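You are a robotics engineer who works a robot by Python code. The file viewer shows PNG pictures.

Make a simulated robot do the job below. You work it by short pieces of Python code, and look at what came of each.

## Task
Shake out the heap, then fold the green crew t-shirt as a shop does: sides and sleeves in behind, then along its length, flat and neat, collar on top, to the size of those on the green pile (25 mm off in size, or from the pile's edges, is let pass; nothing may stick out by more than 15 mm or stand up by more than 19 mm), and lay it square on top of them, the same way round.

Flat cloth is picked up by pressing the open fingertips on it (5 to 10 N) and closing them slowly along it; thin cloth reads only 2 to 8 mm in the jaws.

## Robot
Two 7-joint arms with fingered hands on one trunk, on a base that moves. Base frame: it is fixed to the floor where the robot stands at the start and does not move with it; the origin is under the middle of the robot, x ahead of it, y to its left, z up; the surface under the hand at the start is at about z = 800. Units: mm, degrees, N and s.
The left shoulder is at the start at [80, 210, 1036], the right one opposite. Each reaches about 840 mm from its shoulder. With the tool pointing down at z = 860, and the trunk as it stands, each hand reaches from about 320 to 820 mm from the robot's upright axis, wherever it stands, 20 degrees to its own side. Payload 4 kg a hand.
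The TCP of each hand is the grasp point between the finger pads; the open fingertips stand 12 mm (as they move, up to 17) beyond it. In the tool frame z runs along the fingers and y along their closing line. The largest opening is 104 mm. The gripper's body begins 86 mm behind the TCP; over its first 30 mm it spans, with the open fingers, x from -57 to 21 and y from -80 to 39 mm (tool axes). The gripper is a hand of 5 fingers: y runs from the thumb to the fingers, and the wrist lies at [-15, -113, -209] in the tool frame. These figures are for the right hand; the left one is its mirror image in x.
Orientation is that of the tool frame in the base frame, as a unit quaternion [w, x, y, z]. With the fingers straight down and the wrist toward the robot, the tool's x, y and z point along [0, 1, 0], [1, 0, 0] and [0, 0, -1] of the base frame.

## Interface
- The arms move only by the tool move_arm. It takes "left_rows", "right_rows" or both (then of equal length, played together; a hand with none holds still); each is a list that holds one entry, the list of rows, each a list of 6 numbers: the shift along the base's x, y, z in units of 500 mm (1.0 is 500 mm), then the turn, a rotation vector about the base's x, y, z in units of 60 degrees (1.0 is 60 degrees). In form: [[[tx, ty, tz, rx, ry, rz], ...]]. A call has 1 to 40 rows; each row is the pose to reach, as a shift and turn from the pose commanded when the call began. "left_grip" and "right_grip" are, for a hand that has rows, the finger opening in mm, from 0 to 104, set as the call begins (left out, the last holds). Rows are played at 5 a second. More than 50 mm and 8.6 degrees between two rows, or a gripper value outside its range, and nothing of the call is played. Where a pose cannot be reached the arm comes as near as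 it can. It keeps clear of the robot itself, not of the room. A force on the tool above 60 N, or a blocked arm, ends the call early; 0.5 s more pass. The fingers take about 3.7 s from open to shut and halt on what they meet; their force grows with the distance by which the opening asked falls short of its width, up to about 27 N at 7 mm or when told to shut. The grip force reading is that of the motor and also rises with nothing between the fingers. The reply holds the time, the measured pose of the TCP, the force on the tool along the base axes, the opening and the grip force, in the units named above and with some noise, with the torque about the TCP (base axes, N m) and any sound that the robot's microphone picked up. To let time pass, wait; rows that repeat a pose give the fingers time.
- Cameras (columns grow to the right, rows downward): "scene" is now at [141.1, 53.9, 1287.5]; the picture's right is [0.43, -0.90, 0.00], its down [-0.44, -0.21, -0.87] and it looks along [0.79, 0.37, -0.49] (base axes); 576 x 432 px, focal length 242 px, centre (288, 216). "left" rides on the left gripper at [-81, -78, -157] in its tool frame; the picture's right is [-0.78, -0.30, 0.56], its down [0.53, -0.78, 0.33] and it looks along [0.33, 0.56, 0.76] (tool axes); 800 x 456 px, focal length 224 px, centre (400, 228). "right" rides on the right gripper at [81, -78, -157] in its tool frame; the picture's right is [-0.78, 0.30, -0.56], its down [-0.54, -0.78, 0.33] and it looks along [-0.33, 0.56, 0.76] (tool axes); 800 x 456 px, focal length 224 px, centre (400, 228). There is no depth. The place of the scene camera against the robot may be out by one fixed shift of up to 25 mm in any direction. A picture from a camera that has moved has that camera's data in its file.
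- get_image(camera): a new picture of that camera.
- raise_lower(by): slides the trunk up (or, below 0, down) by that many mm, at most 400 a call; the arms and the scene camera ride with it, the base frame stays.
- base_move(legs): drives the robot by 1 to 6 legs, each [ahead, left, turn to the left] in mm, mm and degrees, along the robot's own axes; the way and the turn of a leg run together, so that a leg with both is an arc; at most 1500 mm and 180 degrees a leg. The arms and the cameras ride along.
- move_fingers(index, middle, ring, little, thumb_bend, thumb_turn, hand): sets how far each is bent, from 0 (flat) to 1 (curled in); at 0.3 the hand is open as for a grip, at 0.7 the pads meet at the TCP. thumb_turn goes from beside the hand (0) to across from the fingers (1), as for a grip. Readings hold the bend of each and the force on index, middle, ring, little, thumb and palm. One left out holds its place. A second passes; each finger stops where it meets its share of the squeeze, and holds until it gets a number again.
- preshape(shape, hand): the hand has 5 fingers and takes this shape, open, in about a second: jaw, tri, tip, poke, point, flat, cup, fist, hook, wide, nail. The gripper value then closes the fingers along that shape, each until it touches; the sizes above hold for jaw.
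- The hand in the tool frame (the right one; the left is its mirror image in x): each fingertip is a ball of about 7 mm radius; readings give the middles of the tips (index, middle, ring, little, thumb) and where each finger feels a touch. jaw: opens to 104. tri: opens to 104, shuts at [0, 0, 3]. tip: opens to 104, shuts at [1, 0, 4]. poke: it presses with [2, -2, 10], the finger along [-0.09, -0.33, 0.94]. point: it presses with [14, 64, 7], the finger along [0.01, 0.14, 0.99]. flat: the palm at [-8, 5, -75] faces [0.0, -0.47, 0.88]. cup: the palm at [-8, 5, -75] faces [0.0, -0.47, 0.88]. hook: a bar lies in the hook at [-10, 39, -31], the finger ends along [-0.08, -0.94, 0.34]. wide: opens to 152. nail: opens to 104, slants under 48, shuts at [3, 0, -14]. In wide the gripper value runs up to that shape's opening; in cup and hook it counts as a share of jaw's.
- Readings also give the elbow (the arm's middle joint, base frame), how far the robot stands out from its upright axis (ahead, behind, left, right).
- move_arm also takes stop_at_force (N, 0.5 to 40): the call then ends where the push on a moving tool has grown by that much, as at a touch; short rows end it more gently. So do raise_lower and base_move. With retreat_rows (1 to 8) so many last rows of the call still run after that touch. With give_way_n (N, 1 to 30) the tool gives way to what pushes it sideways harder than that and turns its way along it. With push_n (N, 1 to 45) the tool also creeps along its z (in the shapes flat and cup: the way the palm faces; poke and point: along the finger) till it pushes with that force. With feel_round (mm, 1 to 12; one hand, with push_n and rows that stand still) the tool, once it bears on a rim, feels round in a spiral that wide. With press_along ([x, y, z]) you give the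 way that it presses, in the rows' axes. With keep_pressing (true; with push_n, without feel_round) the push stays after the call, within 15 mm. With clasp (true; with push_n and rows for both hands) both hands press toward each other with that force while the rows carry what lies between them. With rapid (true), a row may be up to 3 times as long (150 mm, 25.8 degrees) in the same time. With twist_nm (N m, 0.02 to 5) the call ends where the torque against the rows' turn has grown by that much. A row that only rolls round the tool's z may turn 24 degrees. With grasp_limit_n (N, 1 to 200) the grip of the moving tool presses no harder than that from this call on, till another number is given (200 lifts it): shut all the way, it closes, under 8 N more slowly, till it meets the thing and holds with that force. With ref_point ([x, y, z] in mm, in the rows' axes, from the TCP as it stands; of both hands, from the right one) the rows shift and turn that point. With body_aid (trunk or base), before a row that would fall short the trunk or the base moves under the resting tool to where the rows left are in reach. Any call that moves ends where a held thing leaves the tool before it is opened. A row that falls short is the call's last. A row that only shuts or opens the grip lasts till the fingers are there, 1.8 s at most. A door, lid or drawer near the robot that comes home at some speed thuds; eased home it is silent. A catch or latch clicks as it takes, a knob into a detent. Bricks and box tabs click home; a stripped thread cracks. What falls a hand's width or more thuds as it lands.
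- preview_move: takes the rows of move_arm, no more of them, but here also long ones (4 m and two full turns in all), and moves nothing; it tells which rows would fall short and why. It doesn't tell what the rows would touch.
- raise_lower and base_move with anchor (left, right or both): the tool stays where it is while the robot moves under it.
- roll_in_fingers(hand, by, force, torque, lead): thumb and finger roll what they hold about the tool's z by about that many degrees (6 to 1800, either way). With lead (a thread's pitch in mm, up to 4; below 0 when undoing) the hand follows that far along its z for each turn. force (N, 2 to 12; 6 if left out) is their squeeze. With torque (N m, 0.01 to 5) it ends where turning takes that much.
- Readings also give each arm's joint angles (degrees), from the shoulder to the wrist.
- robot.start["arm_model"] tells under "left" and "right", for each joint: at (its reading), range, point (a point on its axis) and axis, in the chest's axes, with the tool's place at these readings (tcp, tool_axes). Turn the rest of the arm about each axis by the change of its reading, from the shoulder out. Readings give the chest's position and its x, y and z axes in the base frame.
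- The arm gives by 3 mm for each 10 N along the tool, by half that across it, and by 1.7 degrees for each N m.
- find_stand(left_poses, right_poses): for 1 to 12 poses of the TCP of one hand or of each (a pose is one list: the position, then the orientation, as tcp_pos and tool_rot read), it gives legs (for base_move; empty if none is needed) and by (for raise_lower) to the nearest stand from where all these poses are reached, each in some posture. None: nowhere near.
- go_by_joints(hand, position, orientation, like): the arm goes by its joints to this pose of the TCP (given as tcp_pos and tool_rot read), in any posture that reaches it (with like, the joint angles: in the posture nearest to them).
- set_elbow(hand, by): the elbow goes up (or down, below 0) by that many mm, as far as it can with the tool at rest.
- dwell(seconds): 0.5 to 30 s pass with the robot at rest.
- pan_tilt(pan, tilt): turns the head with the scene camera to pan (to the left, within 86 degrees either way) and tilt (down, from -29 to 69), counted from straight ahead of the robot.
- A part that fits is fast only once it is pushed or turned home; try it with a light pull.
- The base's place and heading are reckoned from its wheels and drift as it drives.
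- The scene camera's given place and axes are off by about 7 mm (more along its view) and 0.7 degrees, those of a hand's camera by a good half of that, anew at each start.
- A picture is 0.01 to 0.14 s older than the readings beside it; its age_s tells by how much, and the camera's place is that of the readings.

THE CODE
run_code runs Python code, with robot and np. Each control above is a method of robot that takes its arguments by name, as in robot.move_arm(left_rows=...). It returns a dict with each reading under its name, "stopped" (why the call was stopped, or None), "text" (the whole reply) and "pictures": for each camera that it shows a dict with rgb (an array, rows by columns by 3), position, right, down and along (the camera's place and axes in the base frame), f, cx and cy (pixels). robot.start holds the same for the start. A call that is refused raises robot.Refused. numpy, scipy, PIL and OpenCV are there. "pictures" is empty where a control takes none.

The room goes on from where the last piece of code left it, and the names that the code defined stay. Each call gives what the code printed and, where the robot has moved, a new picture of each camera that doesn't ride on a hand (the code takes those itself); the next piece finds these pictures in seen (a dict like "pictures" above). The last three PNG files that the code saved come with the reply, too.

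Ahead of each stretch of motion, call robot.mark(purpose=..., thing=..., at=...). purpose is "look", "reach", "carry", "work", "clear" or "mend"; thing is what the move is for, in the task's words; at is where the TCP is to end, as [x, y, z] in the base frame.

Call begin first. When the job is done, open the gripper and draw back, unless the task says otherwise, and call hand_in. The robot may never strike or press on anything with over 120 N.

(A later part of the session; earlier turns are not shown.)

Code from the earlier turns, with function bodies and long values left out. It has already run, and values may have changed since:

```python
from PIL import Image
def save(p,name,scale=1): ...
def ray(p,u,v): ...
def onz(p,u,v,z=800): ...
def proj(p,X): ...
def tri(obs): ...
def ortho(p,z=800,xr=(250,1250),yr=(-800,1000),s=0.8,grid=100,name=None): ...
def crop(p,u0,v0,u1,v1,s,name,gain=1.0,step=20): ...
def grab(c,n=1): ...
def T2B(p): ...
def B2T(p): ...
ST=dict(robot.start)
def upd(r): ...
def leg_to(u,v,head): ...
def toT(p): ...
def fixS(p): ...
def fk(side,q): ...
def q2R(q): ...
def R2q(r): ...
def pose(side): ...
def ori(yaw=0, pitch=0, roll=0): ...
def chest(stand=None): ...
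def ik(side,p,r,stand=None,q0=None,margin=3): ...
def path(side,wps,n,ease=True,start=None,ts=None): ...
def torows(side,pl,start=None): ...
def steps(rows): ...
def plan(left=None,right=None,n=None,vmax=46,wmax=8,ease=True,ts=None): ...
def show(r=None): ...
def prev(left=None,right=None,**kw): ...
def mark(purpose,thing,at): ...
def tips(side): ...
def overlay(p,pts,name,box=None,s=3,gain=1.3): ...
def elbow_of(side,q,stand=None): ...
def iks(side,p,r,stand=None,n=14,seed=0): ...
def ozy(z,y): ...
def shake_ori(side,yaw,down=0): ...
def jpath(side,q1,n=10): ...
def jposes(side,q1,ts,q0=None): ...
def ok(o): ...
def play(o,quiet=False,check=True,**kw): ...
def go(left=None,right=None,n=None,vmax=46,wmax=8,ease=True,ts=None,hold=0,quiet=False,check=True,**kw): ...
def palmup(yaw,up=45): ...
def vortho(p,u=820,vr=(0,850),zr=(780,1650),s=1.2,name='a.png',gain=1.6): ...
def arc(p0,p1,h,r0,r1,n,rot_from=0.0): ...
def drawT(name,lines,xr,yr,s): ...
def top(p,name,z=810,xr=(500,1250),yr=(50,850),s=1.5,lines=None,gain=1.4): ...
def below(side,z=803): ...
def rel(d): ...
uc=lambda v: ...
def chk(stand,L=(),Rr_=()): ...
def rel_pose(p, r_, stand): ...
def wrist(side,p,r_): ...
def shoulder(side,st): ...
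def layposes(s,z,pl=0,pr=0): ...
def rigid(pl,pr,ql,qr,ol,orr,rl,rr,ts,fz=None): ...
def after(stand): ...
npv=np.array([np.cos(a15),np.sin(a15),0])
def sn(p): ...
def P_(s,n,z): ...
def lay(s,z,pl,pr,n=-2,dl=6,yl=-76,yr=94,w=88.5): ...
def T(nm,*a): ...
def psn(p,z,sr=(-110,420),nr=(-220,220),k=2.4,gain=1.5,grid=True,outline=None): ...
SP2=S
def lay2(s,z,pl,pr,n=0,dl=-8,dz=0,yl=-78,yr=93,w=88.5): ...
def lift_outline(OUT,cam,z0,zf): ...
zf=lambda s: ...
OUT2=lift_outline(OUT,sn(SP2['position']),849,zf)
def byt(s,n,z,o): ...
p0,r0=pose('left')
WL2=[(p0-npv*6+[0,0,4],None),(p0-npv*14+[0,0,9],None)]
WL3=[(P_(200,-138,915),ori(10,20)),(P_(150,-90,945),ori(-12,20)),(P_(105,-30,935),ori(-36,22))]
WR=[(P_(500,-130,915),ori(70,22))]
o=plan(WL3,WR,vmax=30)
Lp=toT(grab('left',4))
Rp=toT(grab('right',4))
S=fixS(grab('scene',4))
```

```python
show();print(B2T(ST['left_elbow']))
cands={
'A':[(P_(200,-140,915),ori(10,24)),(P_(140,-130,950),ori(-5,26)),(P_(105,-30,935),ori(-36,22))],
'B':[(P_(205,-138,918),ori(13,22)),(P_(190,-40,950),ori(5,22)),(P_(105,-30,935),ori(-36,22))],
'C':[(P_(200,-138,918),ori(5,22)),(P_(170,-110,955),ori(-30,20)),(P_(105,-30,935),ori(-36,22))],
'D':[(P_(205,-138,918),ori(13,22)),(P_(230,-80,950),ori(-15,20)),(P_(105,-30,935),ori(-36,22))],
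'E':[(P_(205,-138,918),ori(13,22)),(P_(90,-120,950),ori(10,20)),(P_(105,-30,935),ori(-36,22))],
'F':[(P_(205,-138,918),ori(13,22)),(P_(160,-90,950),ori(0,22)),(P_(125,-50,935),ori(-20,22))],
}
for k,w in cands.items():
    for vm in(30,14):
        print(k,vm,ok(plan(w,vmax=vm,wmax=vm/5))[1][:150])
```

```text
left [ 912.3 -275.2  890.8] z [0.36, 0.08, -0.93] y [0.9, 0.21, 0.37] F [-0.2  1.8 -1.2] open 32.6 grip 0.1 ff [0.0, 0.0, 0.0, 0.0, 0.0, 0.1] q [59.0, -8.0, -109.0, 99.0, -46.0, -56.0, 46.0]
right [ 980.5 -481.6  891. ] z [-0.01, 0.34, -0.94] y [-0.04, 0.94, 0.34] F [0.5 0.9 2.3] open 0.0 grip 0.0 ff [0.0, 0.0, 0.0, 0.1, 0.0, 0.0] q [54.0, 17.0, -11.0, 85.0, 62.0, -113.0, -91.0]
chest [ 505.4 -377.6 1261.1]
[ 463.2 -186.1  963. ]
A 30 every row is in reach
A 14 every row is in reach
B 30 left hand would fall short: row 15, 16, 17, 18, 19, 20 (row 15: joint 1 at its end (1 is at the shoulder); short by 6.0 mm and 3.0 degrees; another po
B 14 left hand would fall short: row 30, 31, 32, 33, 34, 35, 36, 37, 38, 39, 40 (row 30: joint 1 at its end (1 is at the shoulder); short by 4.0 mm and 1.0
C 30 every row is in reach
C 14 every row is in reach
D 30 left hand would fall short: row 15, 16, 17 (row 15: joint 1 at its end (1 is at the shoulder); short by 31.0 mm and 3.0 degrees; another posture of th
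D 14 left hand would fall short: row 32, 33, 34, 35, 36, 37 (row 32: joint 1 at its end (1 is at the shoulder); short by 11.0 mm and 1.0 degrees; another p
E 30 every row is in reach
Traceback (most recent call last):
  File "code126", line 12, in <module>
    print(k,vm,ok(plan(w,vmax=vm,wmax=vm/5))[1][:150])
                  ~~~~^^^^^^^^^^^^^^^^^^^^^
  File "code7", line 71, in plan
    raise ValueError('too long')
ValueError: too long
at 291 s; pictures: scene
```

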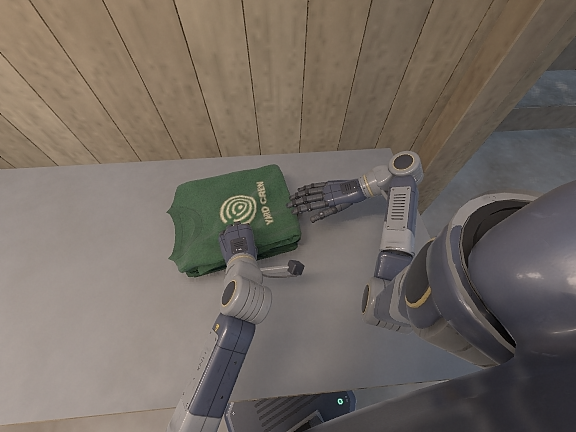

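```python
TIPL=np.array([11.3,106.3,-19.9]);TIPR=np.array([-11.3,106.3,-19.9])
def bytL(s,n,z,o): return (P_(s,n,z)-o.apply(TIPL),o)
def bytR(s,n,z,o): return (P_(s,n,z)-o.apply(TIPR),o)
K0=bytL(212,115,985,ori(-30,25))
print(sn(K0[0]))
WL3=[(P_(200,-140,915),ori(10,24)),(P_(140,-125,950),ori(-8,26)),K0]
WR=[(P_(505,-110,915),ori(68,24))]
o=plan(WL3,WR,vmax=32);print(len(o['left_rows'][0]),ok(o))
SW=[bytL(212,115,881,ori(-30,25)),bytL(295,95,880,ori(-32,25)),bytL(362,30,879,ori(-35,25)),bytL(398,-45,878,ori(-38,25)),bytL(425,-100,878,ori(-40,26))]
chk(None,[K0]+SW,WR)
print(ok(plan(WL3+SW,n=40,vmax=60)))
```

```text
[157.8  44.8 922. ]
16 (True, 'every row is in reach')
   left [1063.2 -180.8  922. ] err 0.0 [5.0, 33.0, -32.0, 69.0, 55.0, -47.0, -44.0] elbow [ 610.7  -70.2 1002. ]
   left [1063.2 -180.8  818. ] err 0.0 [1.0, 31.0, -28.0, 52.0, 71.0, -36.0, -68.0] elbow [606.8 -86.9 995.2]
   left [1066.6 -263.3  817. ] err 0.0 [-9.0, 31.0, -30.0, 52.0, 65.0, -29.0, -58.0] elbow [ 617.  -106.3  995.6]
   left [1023.2 -340.7  816. ] err 0.0 [-15.0, 24.0, -31.0, 61.0, 51.0, -26.0, -44.0] elbow [ 589.6 -127.3  980.9]
   left [ 962.3 -390.9  815. ] err 0.0 [-20.0, 15.0, -31.0, 71.0, 38.0, -26.0, -35.0] elbow [ 546.1 -139.5  967.6]
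   left [ 918.6 -429.3  813.5] err 0.0 [-24.0, 9.0, -31.0, 76.0, 30.0, -23.0, -28.0] elbow [ 518.7 -144.7  963.2]
   right [1003.5 -556.3  915. ] err 0.0 [59.0, 15.0, 2.0, 89.0, 63.0, -109.0, -84.0] elbow [ 716.6 -567.8  965.8]
(True, 'every row is in reach')
at 291 s; pictures: scene
```

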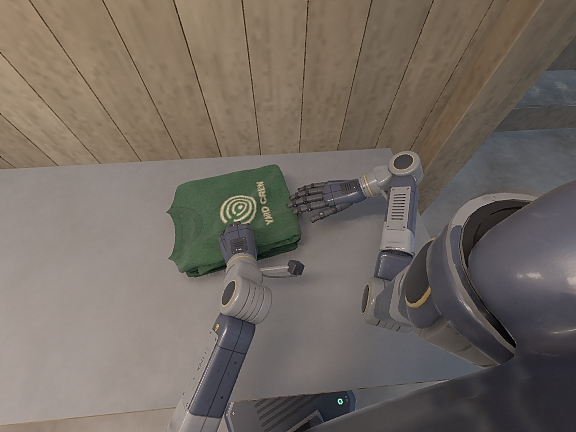

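```python
K0=bytL(212,115,993,ori(-30,25))
WL3=[(P_(200,-140,915),ori(10,24)),(P_(140,-125,950),ori(-8,26)),K0]
WR=[(P_(520,-100,920),ori(60,26))]
mark('reach','green crew t-shirt (ridge to smooth)',K0[0])
r=go(WL3,WR,vmax=32,quiet=True)
r=upd(robot.preshape(shape='flat',hand='left'));show(r)
print(ST['left_fingertips'])
Lp=toT(grab('left',4));Rp=toT(grab('right',4));S=fixS(grab('scene',4))
SP8,LP8,RP8=S,Lp,Rp
Image.fromarray(np.clip(np.vstack([Lp['rgb'],Rp['rgb']])*1.4,0,255).astype(np.uint8)).resize((1200,1368),Image.BICUBIC).save('h.png')
Image.fromarray(psn(S,876,outline=OUT2)).save('s.png')
```

```text
t 296.3 stopped None
left [1062.4 -180.3  930.2] z [0.37, -0.21, -0.9] y [0.79, -0.45, 0.43] F [ 0.3  0.5 -1.6] open 96.1 grip 0.0 ff [0.1, 0.0, 0.0, 0.1, 0.1, 0.0] q [20.0, 80.0, -117.0, 72.0, 52.0, 1.0, 35.0]
right [1016.7 -567.7  919.9] z [0.22, 0.38, -0.9] y [0.45, 0.78, 0.43] F [-1.4  1.3  0.6] open 0.0 grip 0.0 ff [0.0, 0.0, 0.0, 0.1, 0.0, 0.0] q [63.0, 14.0, 1.0, 90.0, 65.0, -104.0, -81.0]
chest [ 506.2 -376.8 1261.1]
[[-10.5, 92.5, -21.5], [10.5, 99.6, -13.2], [31.3, 92.9, -19.4], [54.3, 71.0, -32.4], [-45.5, 55.4, -47.4]]
at 296 s; pictures: scene, h.png, s.png
```

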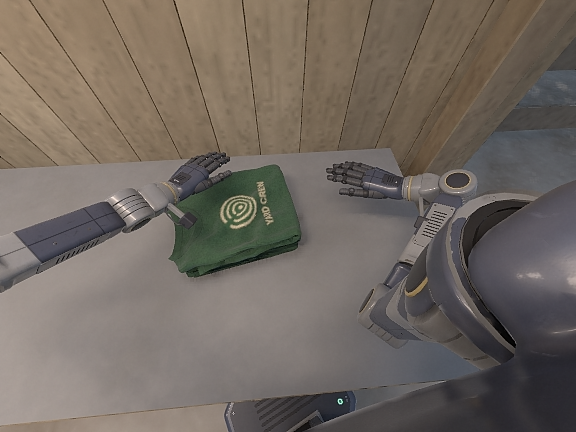

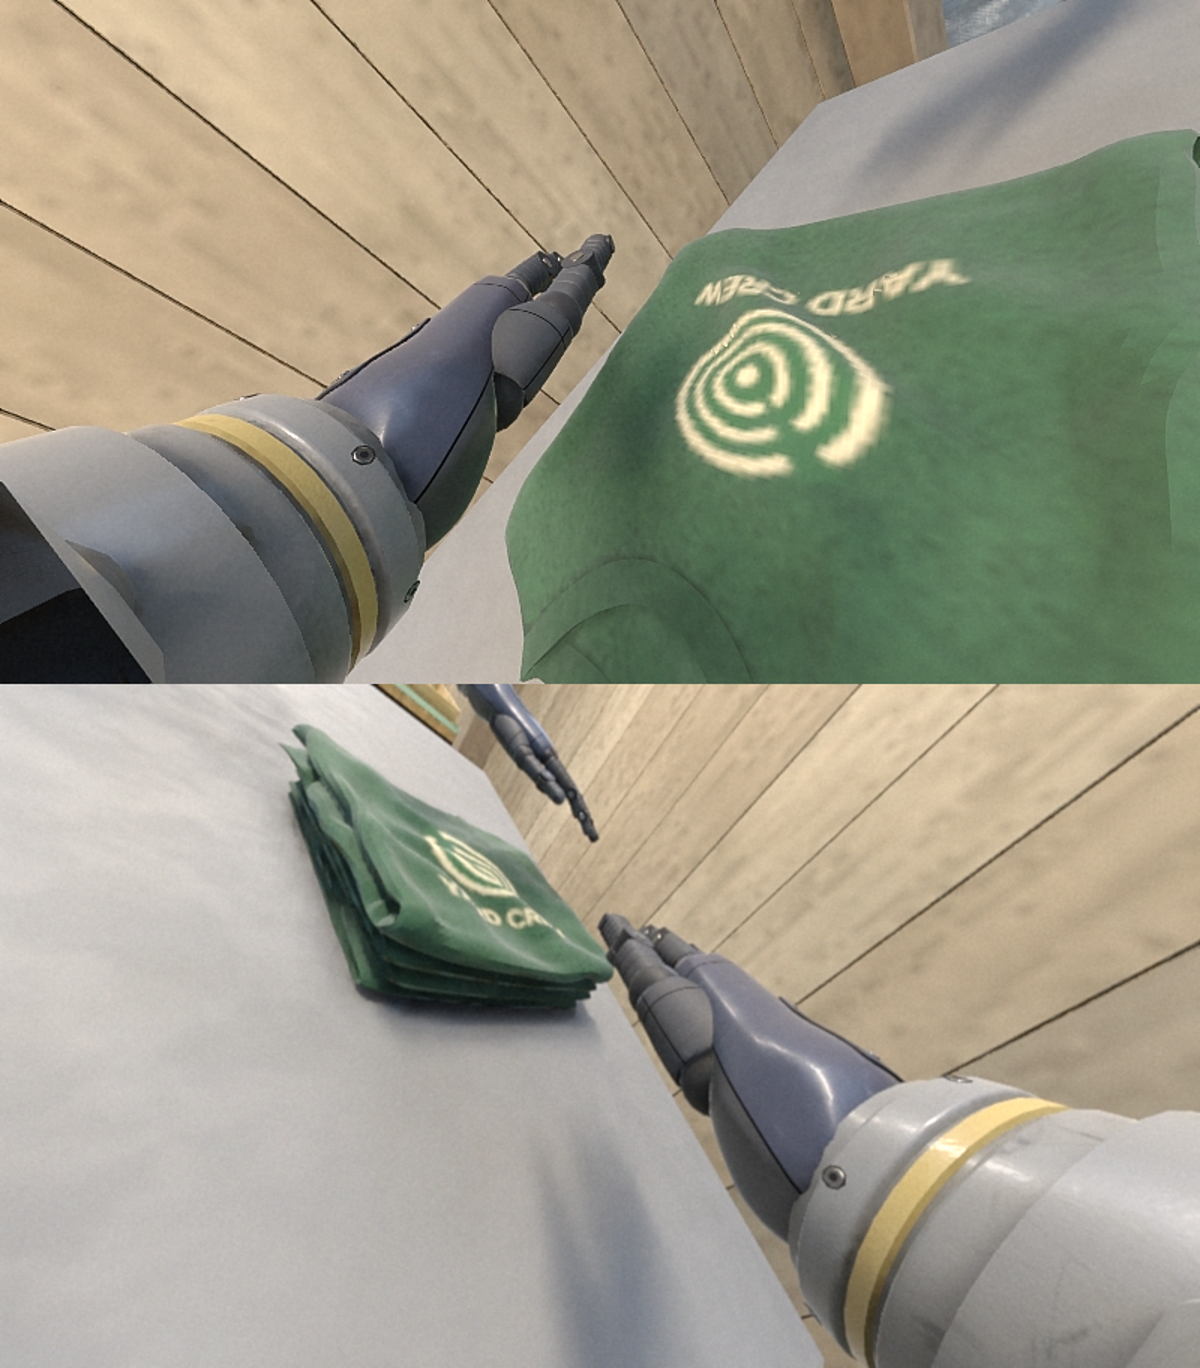

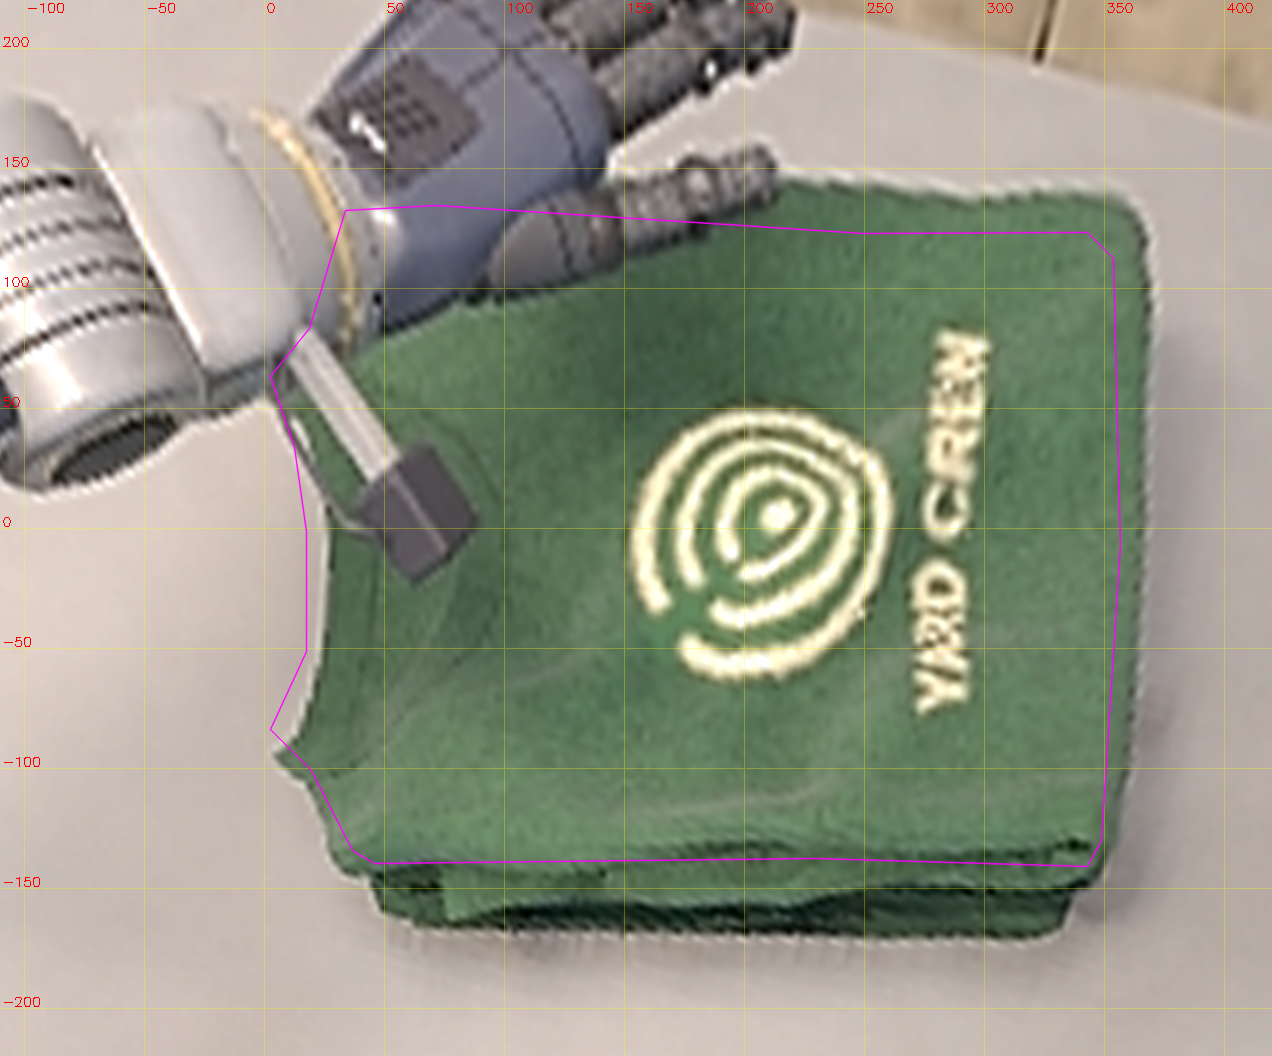

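```python
crop(S,160,155,315,285,8,'s.png',1.6,10)
crop(Lp,420,70,800,340,3.4,'h.png',1.6,20)
crop(Rp,175,15,425,235,5.4,'o.png',1.5,10)
print(sn(Lp['position']),sn(Rp['position']))
```

```text
[ 118.3 -110.3 1038.4] [ 560.  -255.9 1028.2]
at 296 s; pictures: s.png, h.png, o.png
```

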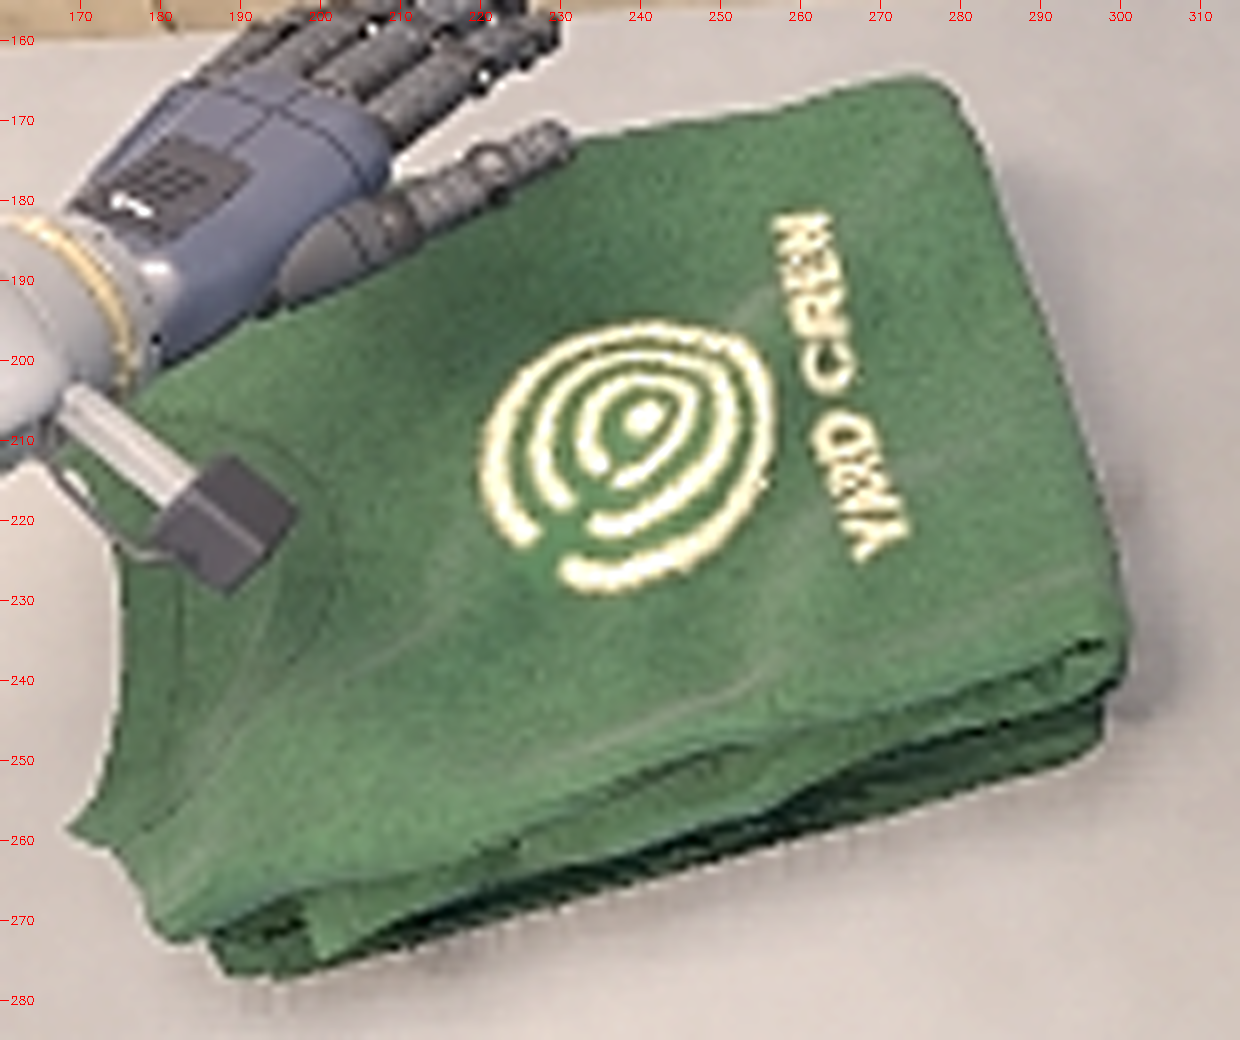

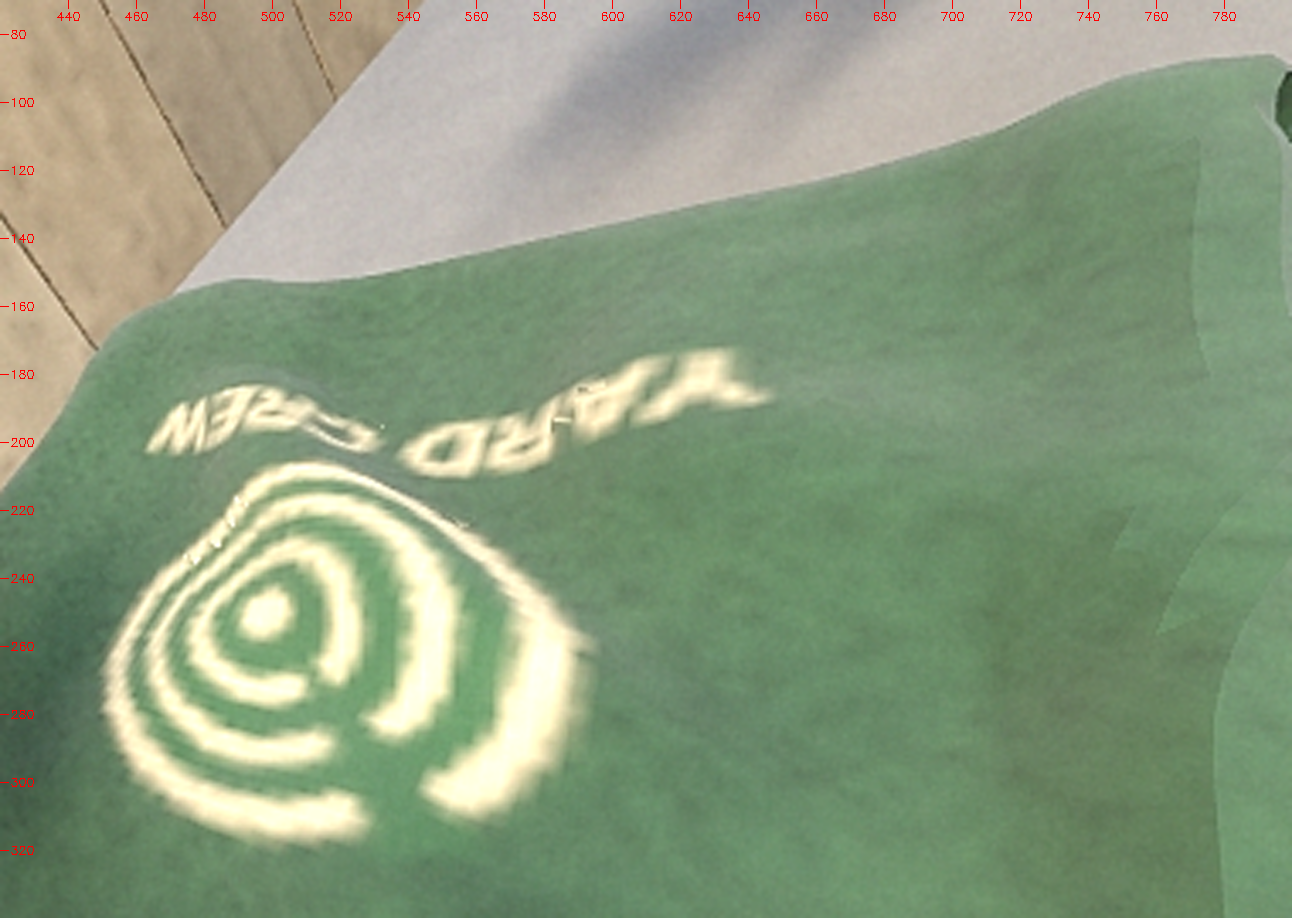

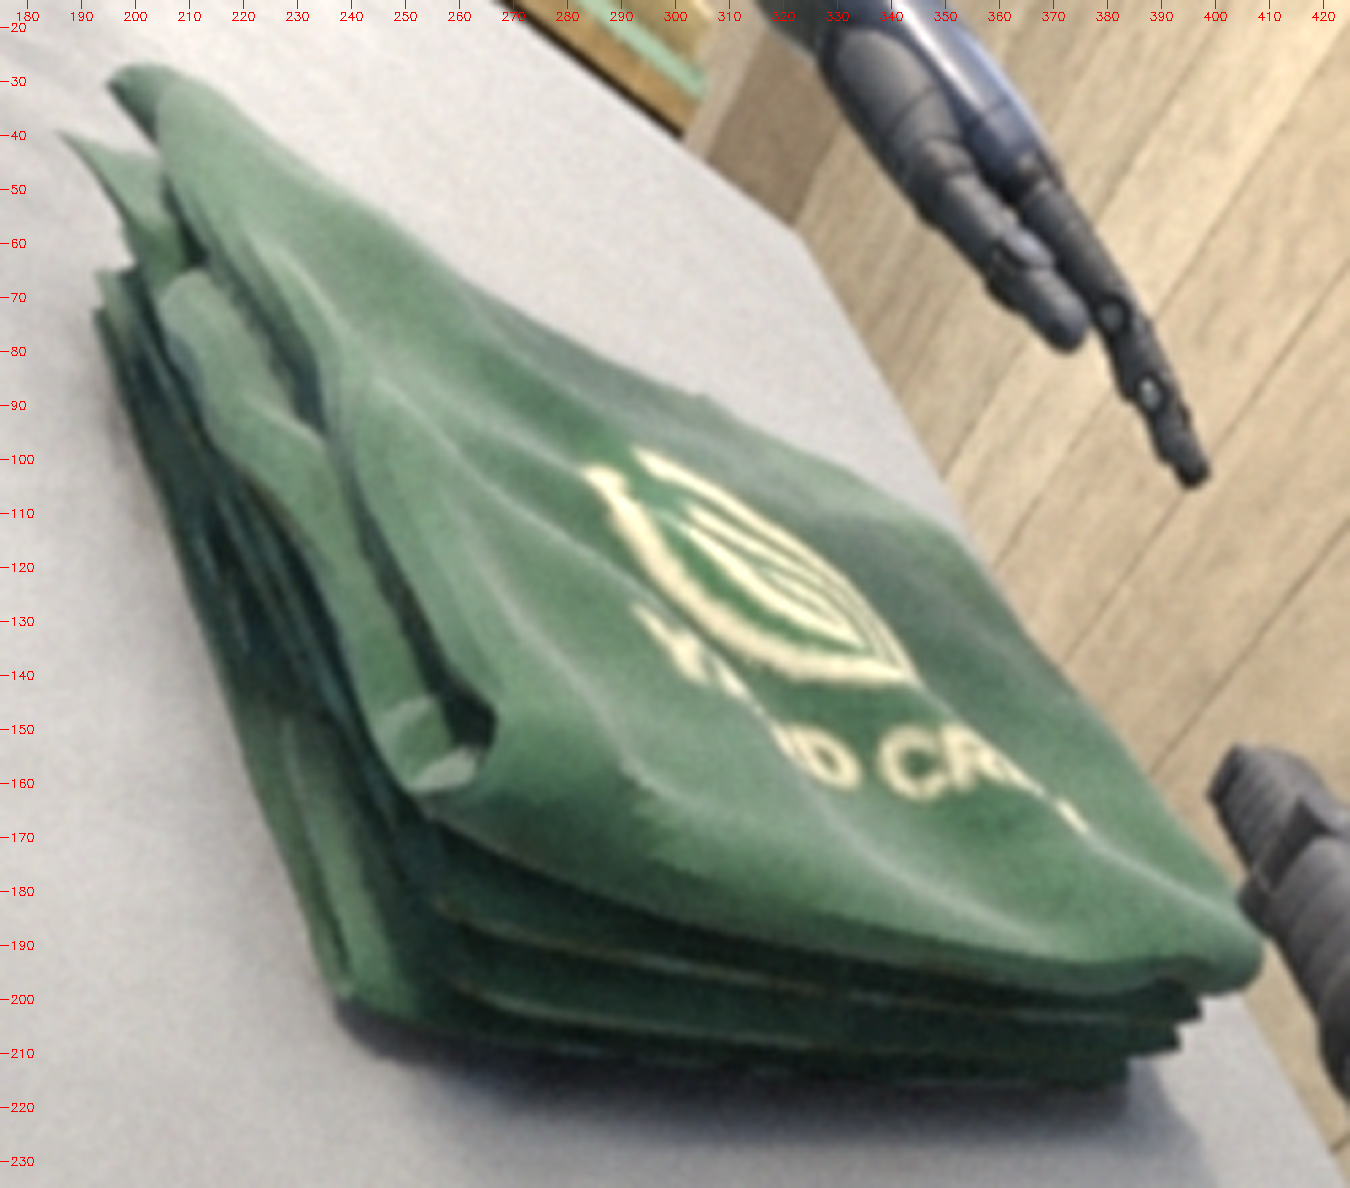

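```python
T('dot',(S,240.5,207.3),(Lp,498.5,250));T('ring end1',(S,230.5,226.5),(Lp,545,302),(Rp,283.5,102.5));T('ring end2',(S,226,222.5),(Lp,527,310),(Rp,293,99))
T('ring apex',(S,254,200),(Lp,510,208),(Rp,344,141))
T('Yfoot',(S,273.5,221),(Lp,634,173));T('Ytip',(S,268,225),(Lp,647,187),(Rp,293,127))
T('D',(S,265.5,210),(Lp,548,203),(Rp,328,156));T('C',(S,263.5,200.5),(Lp,520,196),(Rp,346,156))
T('W',(S,257,182.5),(Lp,463.5,203))
T('loop inner top',(S,296,235.3),(Rp,266.5,148));T('loop outer',(S,297.5,241.5),(Rp,252,161))
T('hem corner',(S,201,274.8),(Rp,186,39.3));T('shoulder',(S,181,272.3),(Rp,195.3,30))
T('far fold corner',(S,277,166),(Rp,409,192))
T('pile top corner',(SP2,300,240),(Rp,256,182));T('pile far corner',(SP2,275,172.5),(Rp,397.3,203))
```

```text
dot [213.1  -2.2 889.5] [0.1 0.1]
ring end1 [175.6 -53.9 883.3] [ 2.3  9.2 10. ]
ring end2 [166.7 -43.  890.3] [2.8 3.9 5.3]
ring apex [257.4   5.8 893.3] [2.7 2.6 1. ]
Yfoot [290.8 -73.1 887.5] [0.4 0.4]
Ytip [271.4 -84.  890.9] [1.4 2.8 3.7]
D [280.2 -19.7 870.6] [0.7 4.3 3.8]
C [282.9   6.  881.7] [0.6 1.5 1.7]
W [280.5  76.4 883.4] [0.8 0.8]
loop inner top [ 335.  -137.7  888.7] [2.4 2.4]
loop outer [ 336.8 -146.9  869.5] [1.8 1.8]
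hem corner [  75.8 -160.5  866.4] [2.6 2.6]
shoulder [  29.9 -142.5  871.1] [4.3 4.3]
far fold corner [357.  119.4 888.6] [0.3 0.3]
pile top corner [ 347.1 -137.9  850.9] [3.8 3.8]
pile far corner [349.8 128.2 850.4] [1. 1.]
at 296 s; pictures: none, as the robot has not moved
```

```python
W0=[bytL(210,116,905,ori(-30,25)),bytL(214,114,883,ori(-30,25)),bytL(228,110,880,ori(-30,25)),bytL(262,100,880,ori(-31,25))]
mark('work','green crew t-shirt (smooth flat)',bytL(425,-100,878,ori(-40,26))[0])
rows=path('left',W0[:2],7)+path('left',W0[2:],6,start=W0[1],ease=False)
r=play(dict(left_rows=[torows('left',rows)]))
print([sn(t) for t in tips('left')],ST['left_fingertips'])
Lp=toT(grab('left',3));Rp=toT(grab('right',4));S=fixS(grab('scene',4))
crop(Rp,175,15,425,235,5.4,'o.png',1.5,10)
Image.fromarray(psn(S,876,outline=OUT2)).save('s.png')
```

```text
t 300.0 stopped None
left [1062.2 -231.1  817.1] z [0.36, -0.22, -0.9] y [0.77, -0.47, 0.43] F [ 0.6  3.3 -1.2] open 96.1 grip 0.0 ff [0.0, 0.0, 0.0, 0.0, 0.0, 0.0] q [11.0, 60.0, -111.0, 54.0, 47.0, 6.0, 26.0]
right [1016.8 -567.9  919.8] z [0.22, 0.38, -0.9] y [0.45, 0.78, 0.43] F [-1.3  1.3  0.6] open 0.0 grip 0.0 ff [0.0, 0.1, 0.1, 0.0, 0.0, 0.0] q [63.0, 14.0, 1.0, 90.0, 65.0, -104.0, -81.0]
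chest [ 506.3 -377.  1261.1]
["left joints allow a turn about the tool's z of: [60.0, -10.0]"]
[array([269.3,  75.2, 879.3]), array([262.9,  97.9, 880.4]), array([240.3, 107.9, 880.2]), array([205.8, 107.2, 881.6]), array([257.4,  22.2, 883.3])] [[-11.5, 95.5, -23.9], [9.4, 105.9, -20.1], [32.2, 97.3, -23.9], [55.5, 74.8, -36.0], [-41.6, 56.3, -46.8]]
at 300 s; pictures: scene, o.png, s.png
```

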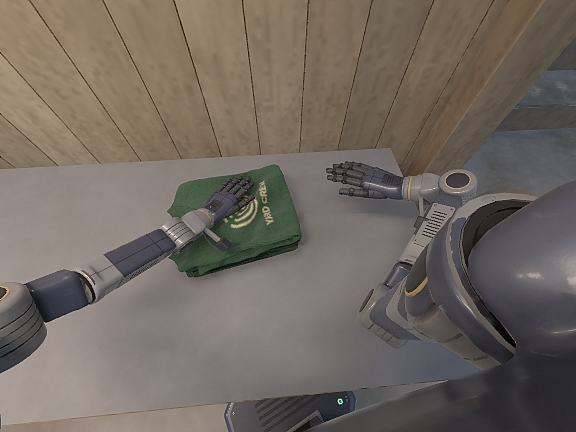

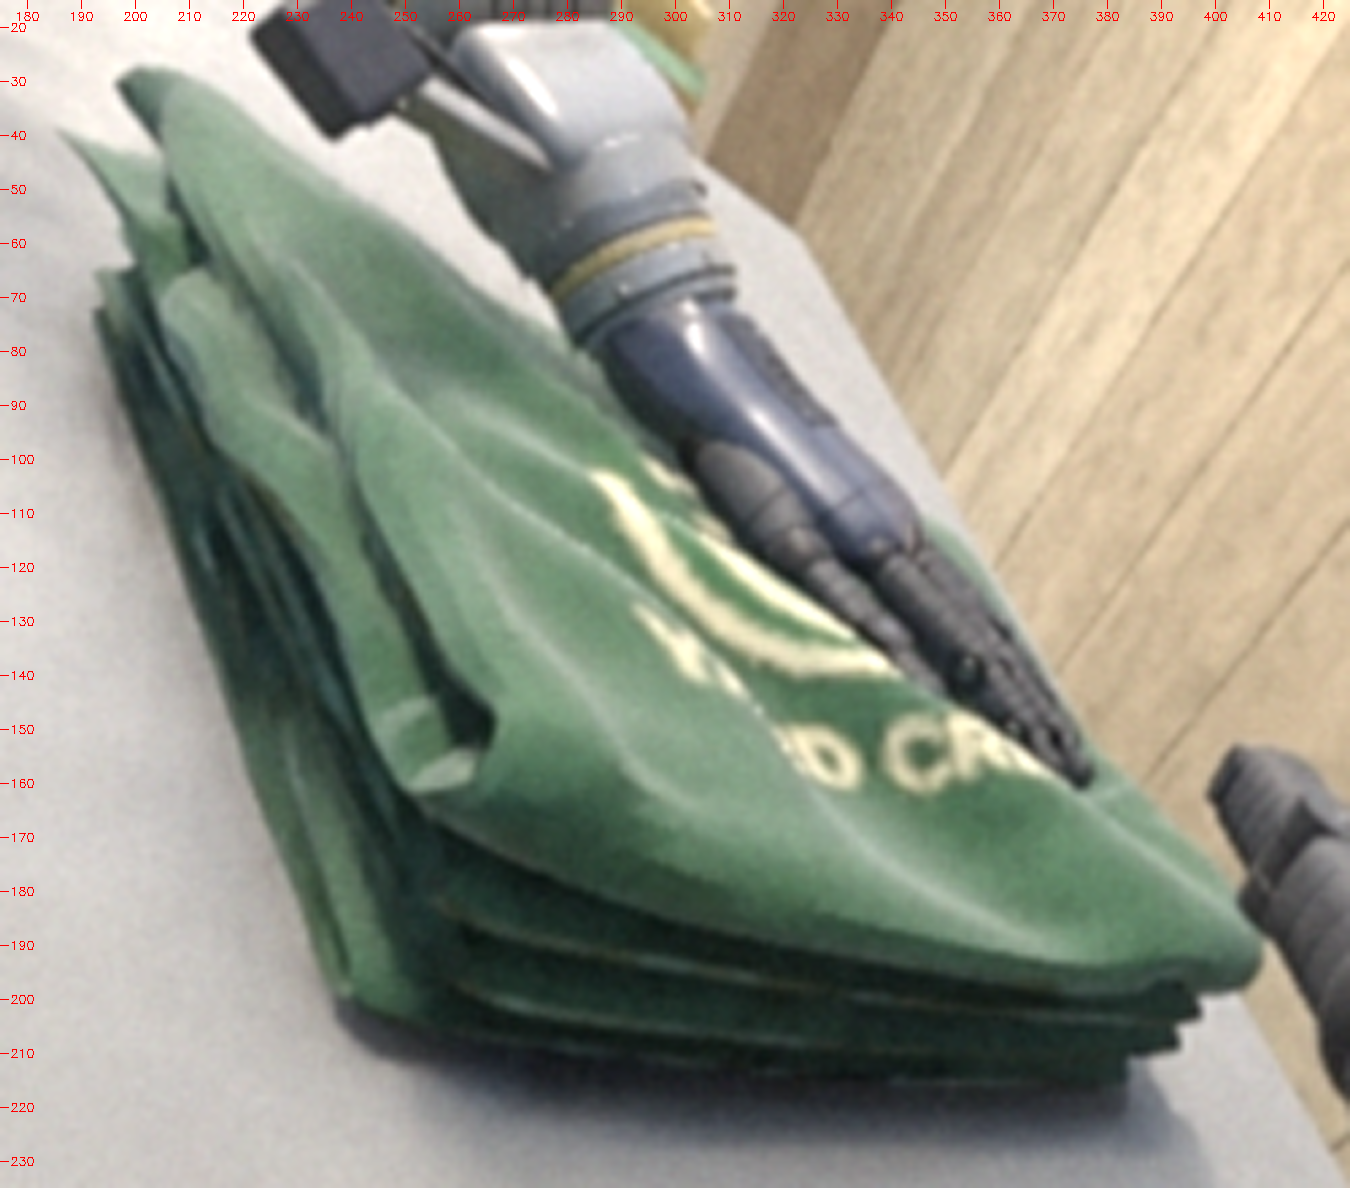

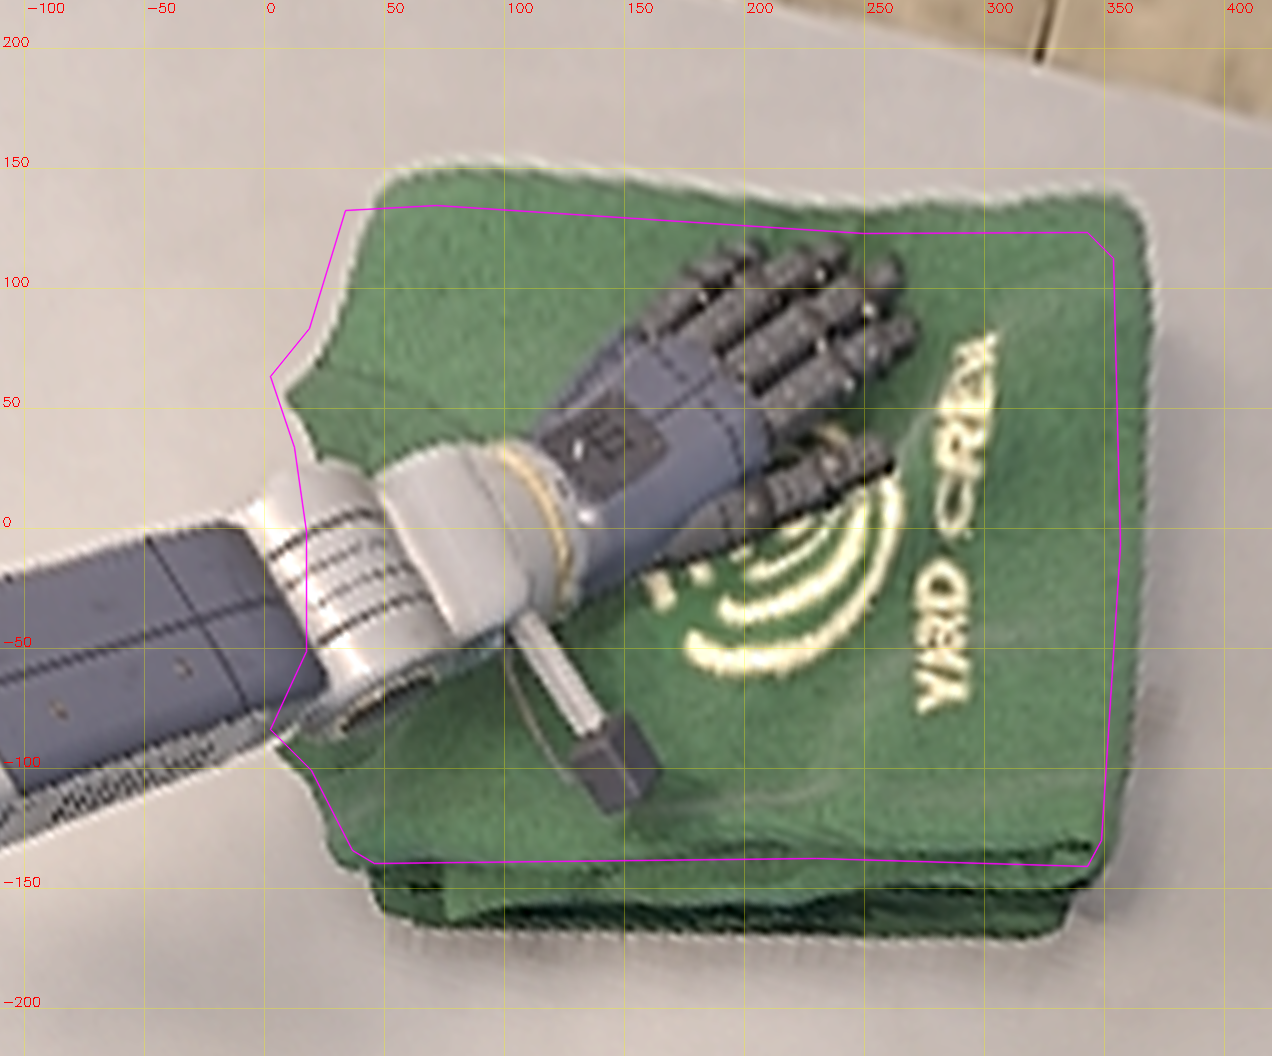

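```python
W1=[bytL(300,85,879.5,ori(-32,25.5)),bytL(340,52,879,ori(-34,26))]
r=go(left=W1,n=8,ease=False)
print([sn(t) for t in tips('left')])
Rp=toT(grab('right',4));S=fixS(grab('scene',4))
crop(Rp,175,15,425,235,5.4,'o.png',1.5,10)
Image.fromarray(psn(S,876,outline=OUT2)).save('s.png')
```

```text
t 302.2 stopped None
left [1039.2 -316.5  814.3] z [0.36, -0.24, -0.9] y [0.75, -0.5, 0.43] F [ 1.8  1.2 -0.4] open 96.1 grip 0.0 ff [0.0, 0.0, 0.0, 0.1, 0.0, 0.1] q [6.0, 48.0, -93.0, 58.0, 38.0, -4.0, 16.0]
right [1016.8 -568.   919.8] z [0.22, 0.38, -0.9] y [0.45, 0.78, 0.43] F [-1.3  1.3  0.7] open 0.0 grip 0.0 ff [0.1, 0.0, 0.1, 0.1, 0.1, 0.1] q [63.0, 14.0, 1.0, 90.0, 65.0, -104.0, -81.0]
chest [ 506.  -377.3 1261.1]
["left joints allow a turn about the tool's z of: [80.0, -150.0]"]
[array([346.9,  27.9, 878.3]), array([341.3,  52. , 879.5]), array([319.7,  61.6, 878.1]), array([285.1,  62.5, 879.1]), array([332.8, -24.8, 881. ])]
at 303 s; pictures: scene, o.png, s.png
```

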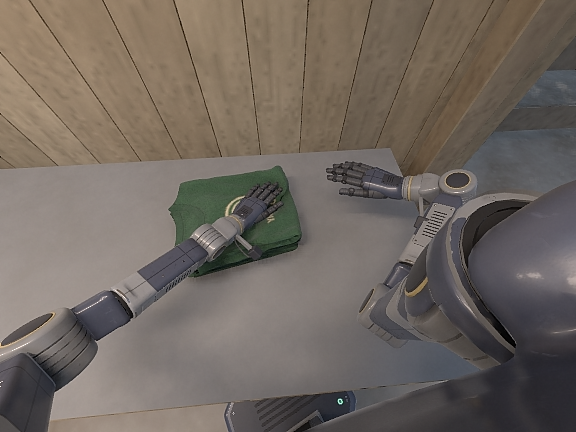

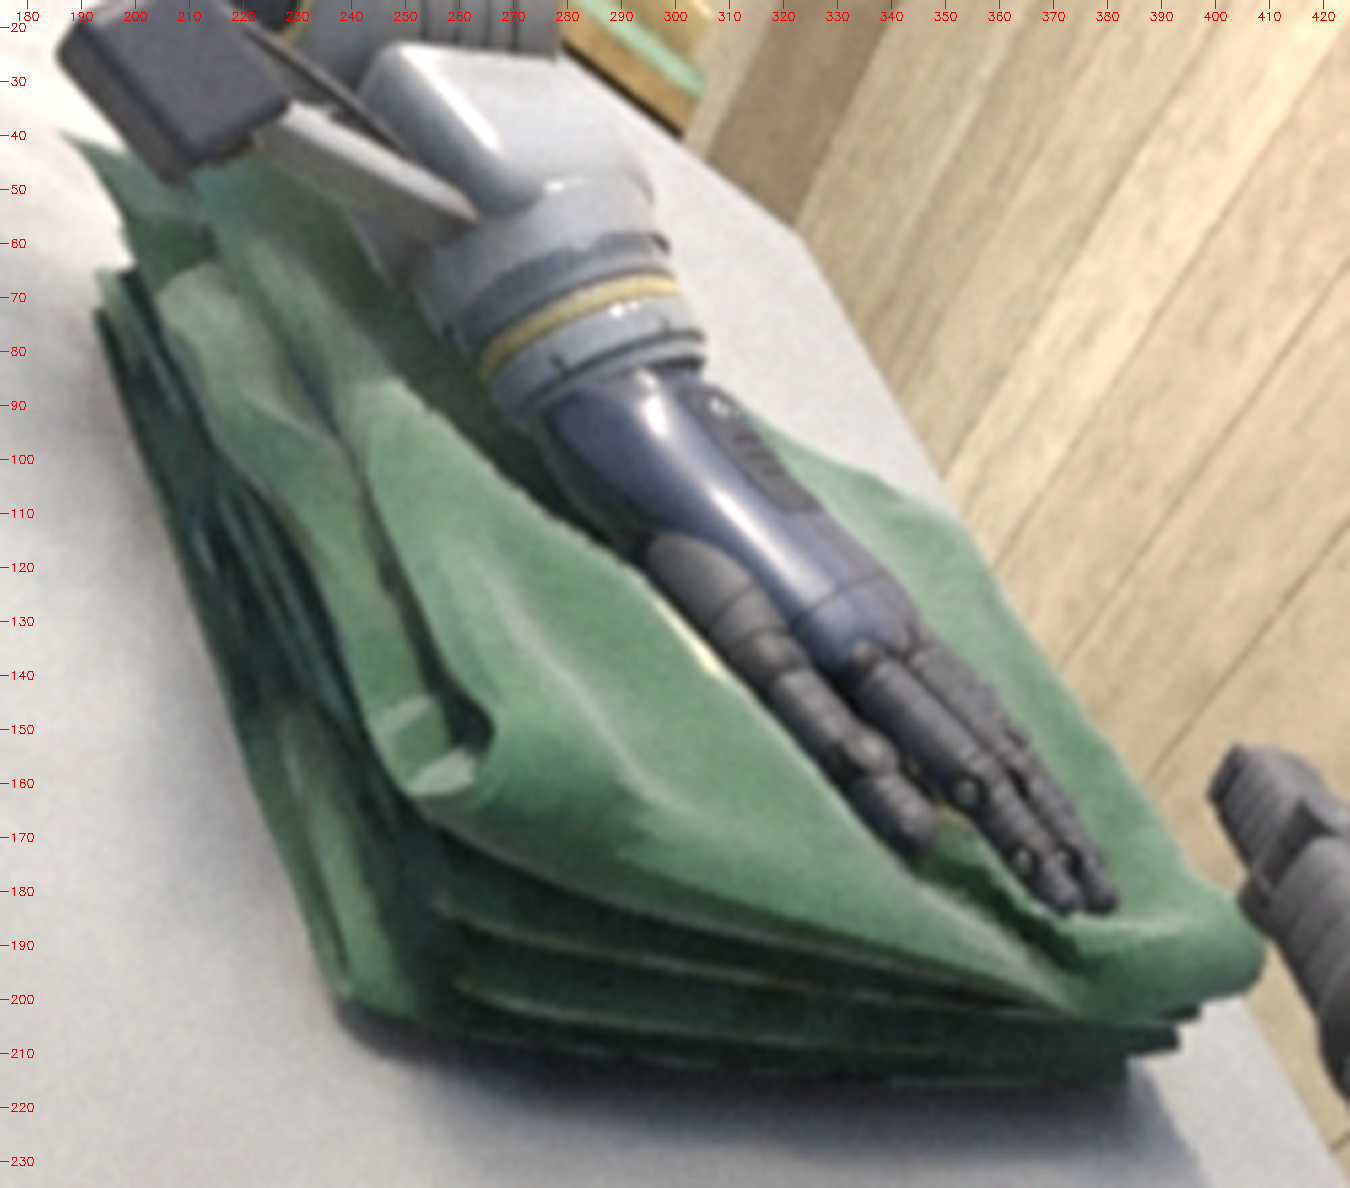

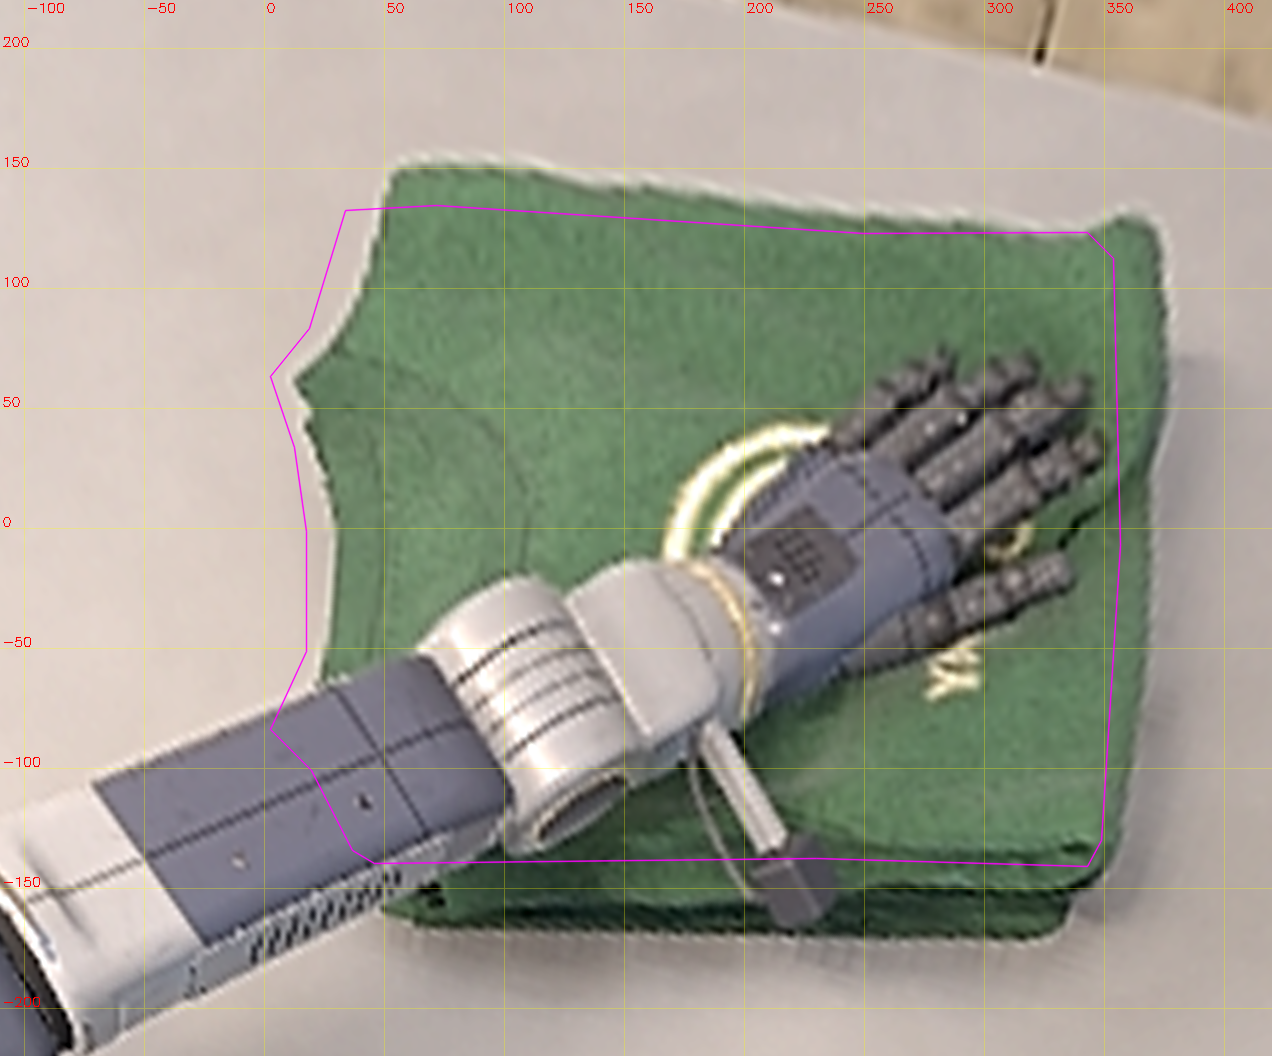

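```python
Lp=toT(grab('left',4))
Image.fromarray(np.clip(Lp['rgb']*1.5,0,255).astype(np.uint8)).resize((1400,798),Image.BICUBIC).save('h.png')
crop(S,230,160,310,250,12,'s.png',1.6,10)
crop(Rp,300,130,420,215,10,'o.png',1.7,10)
```

```text
at 303 s; pictures: h.png, s.png, o.png
```

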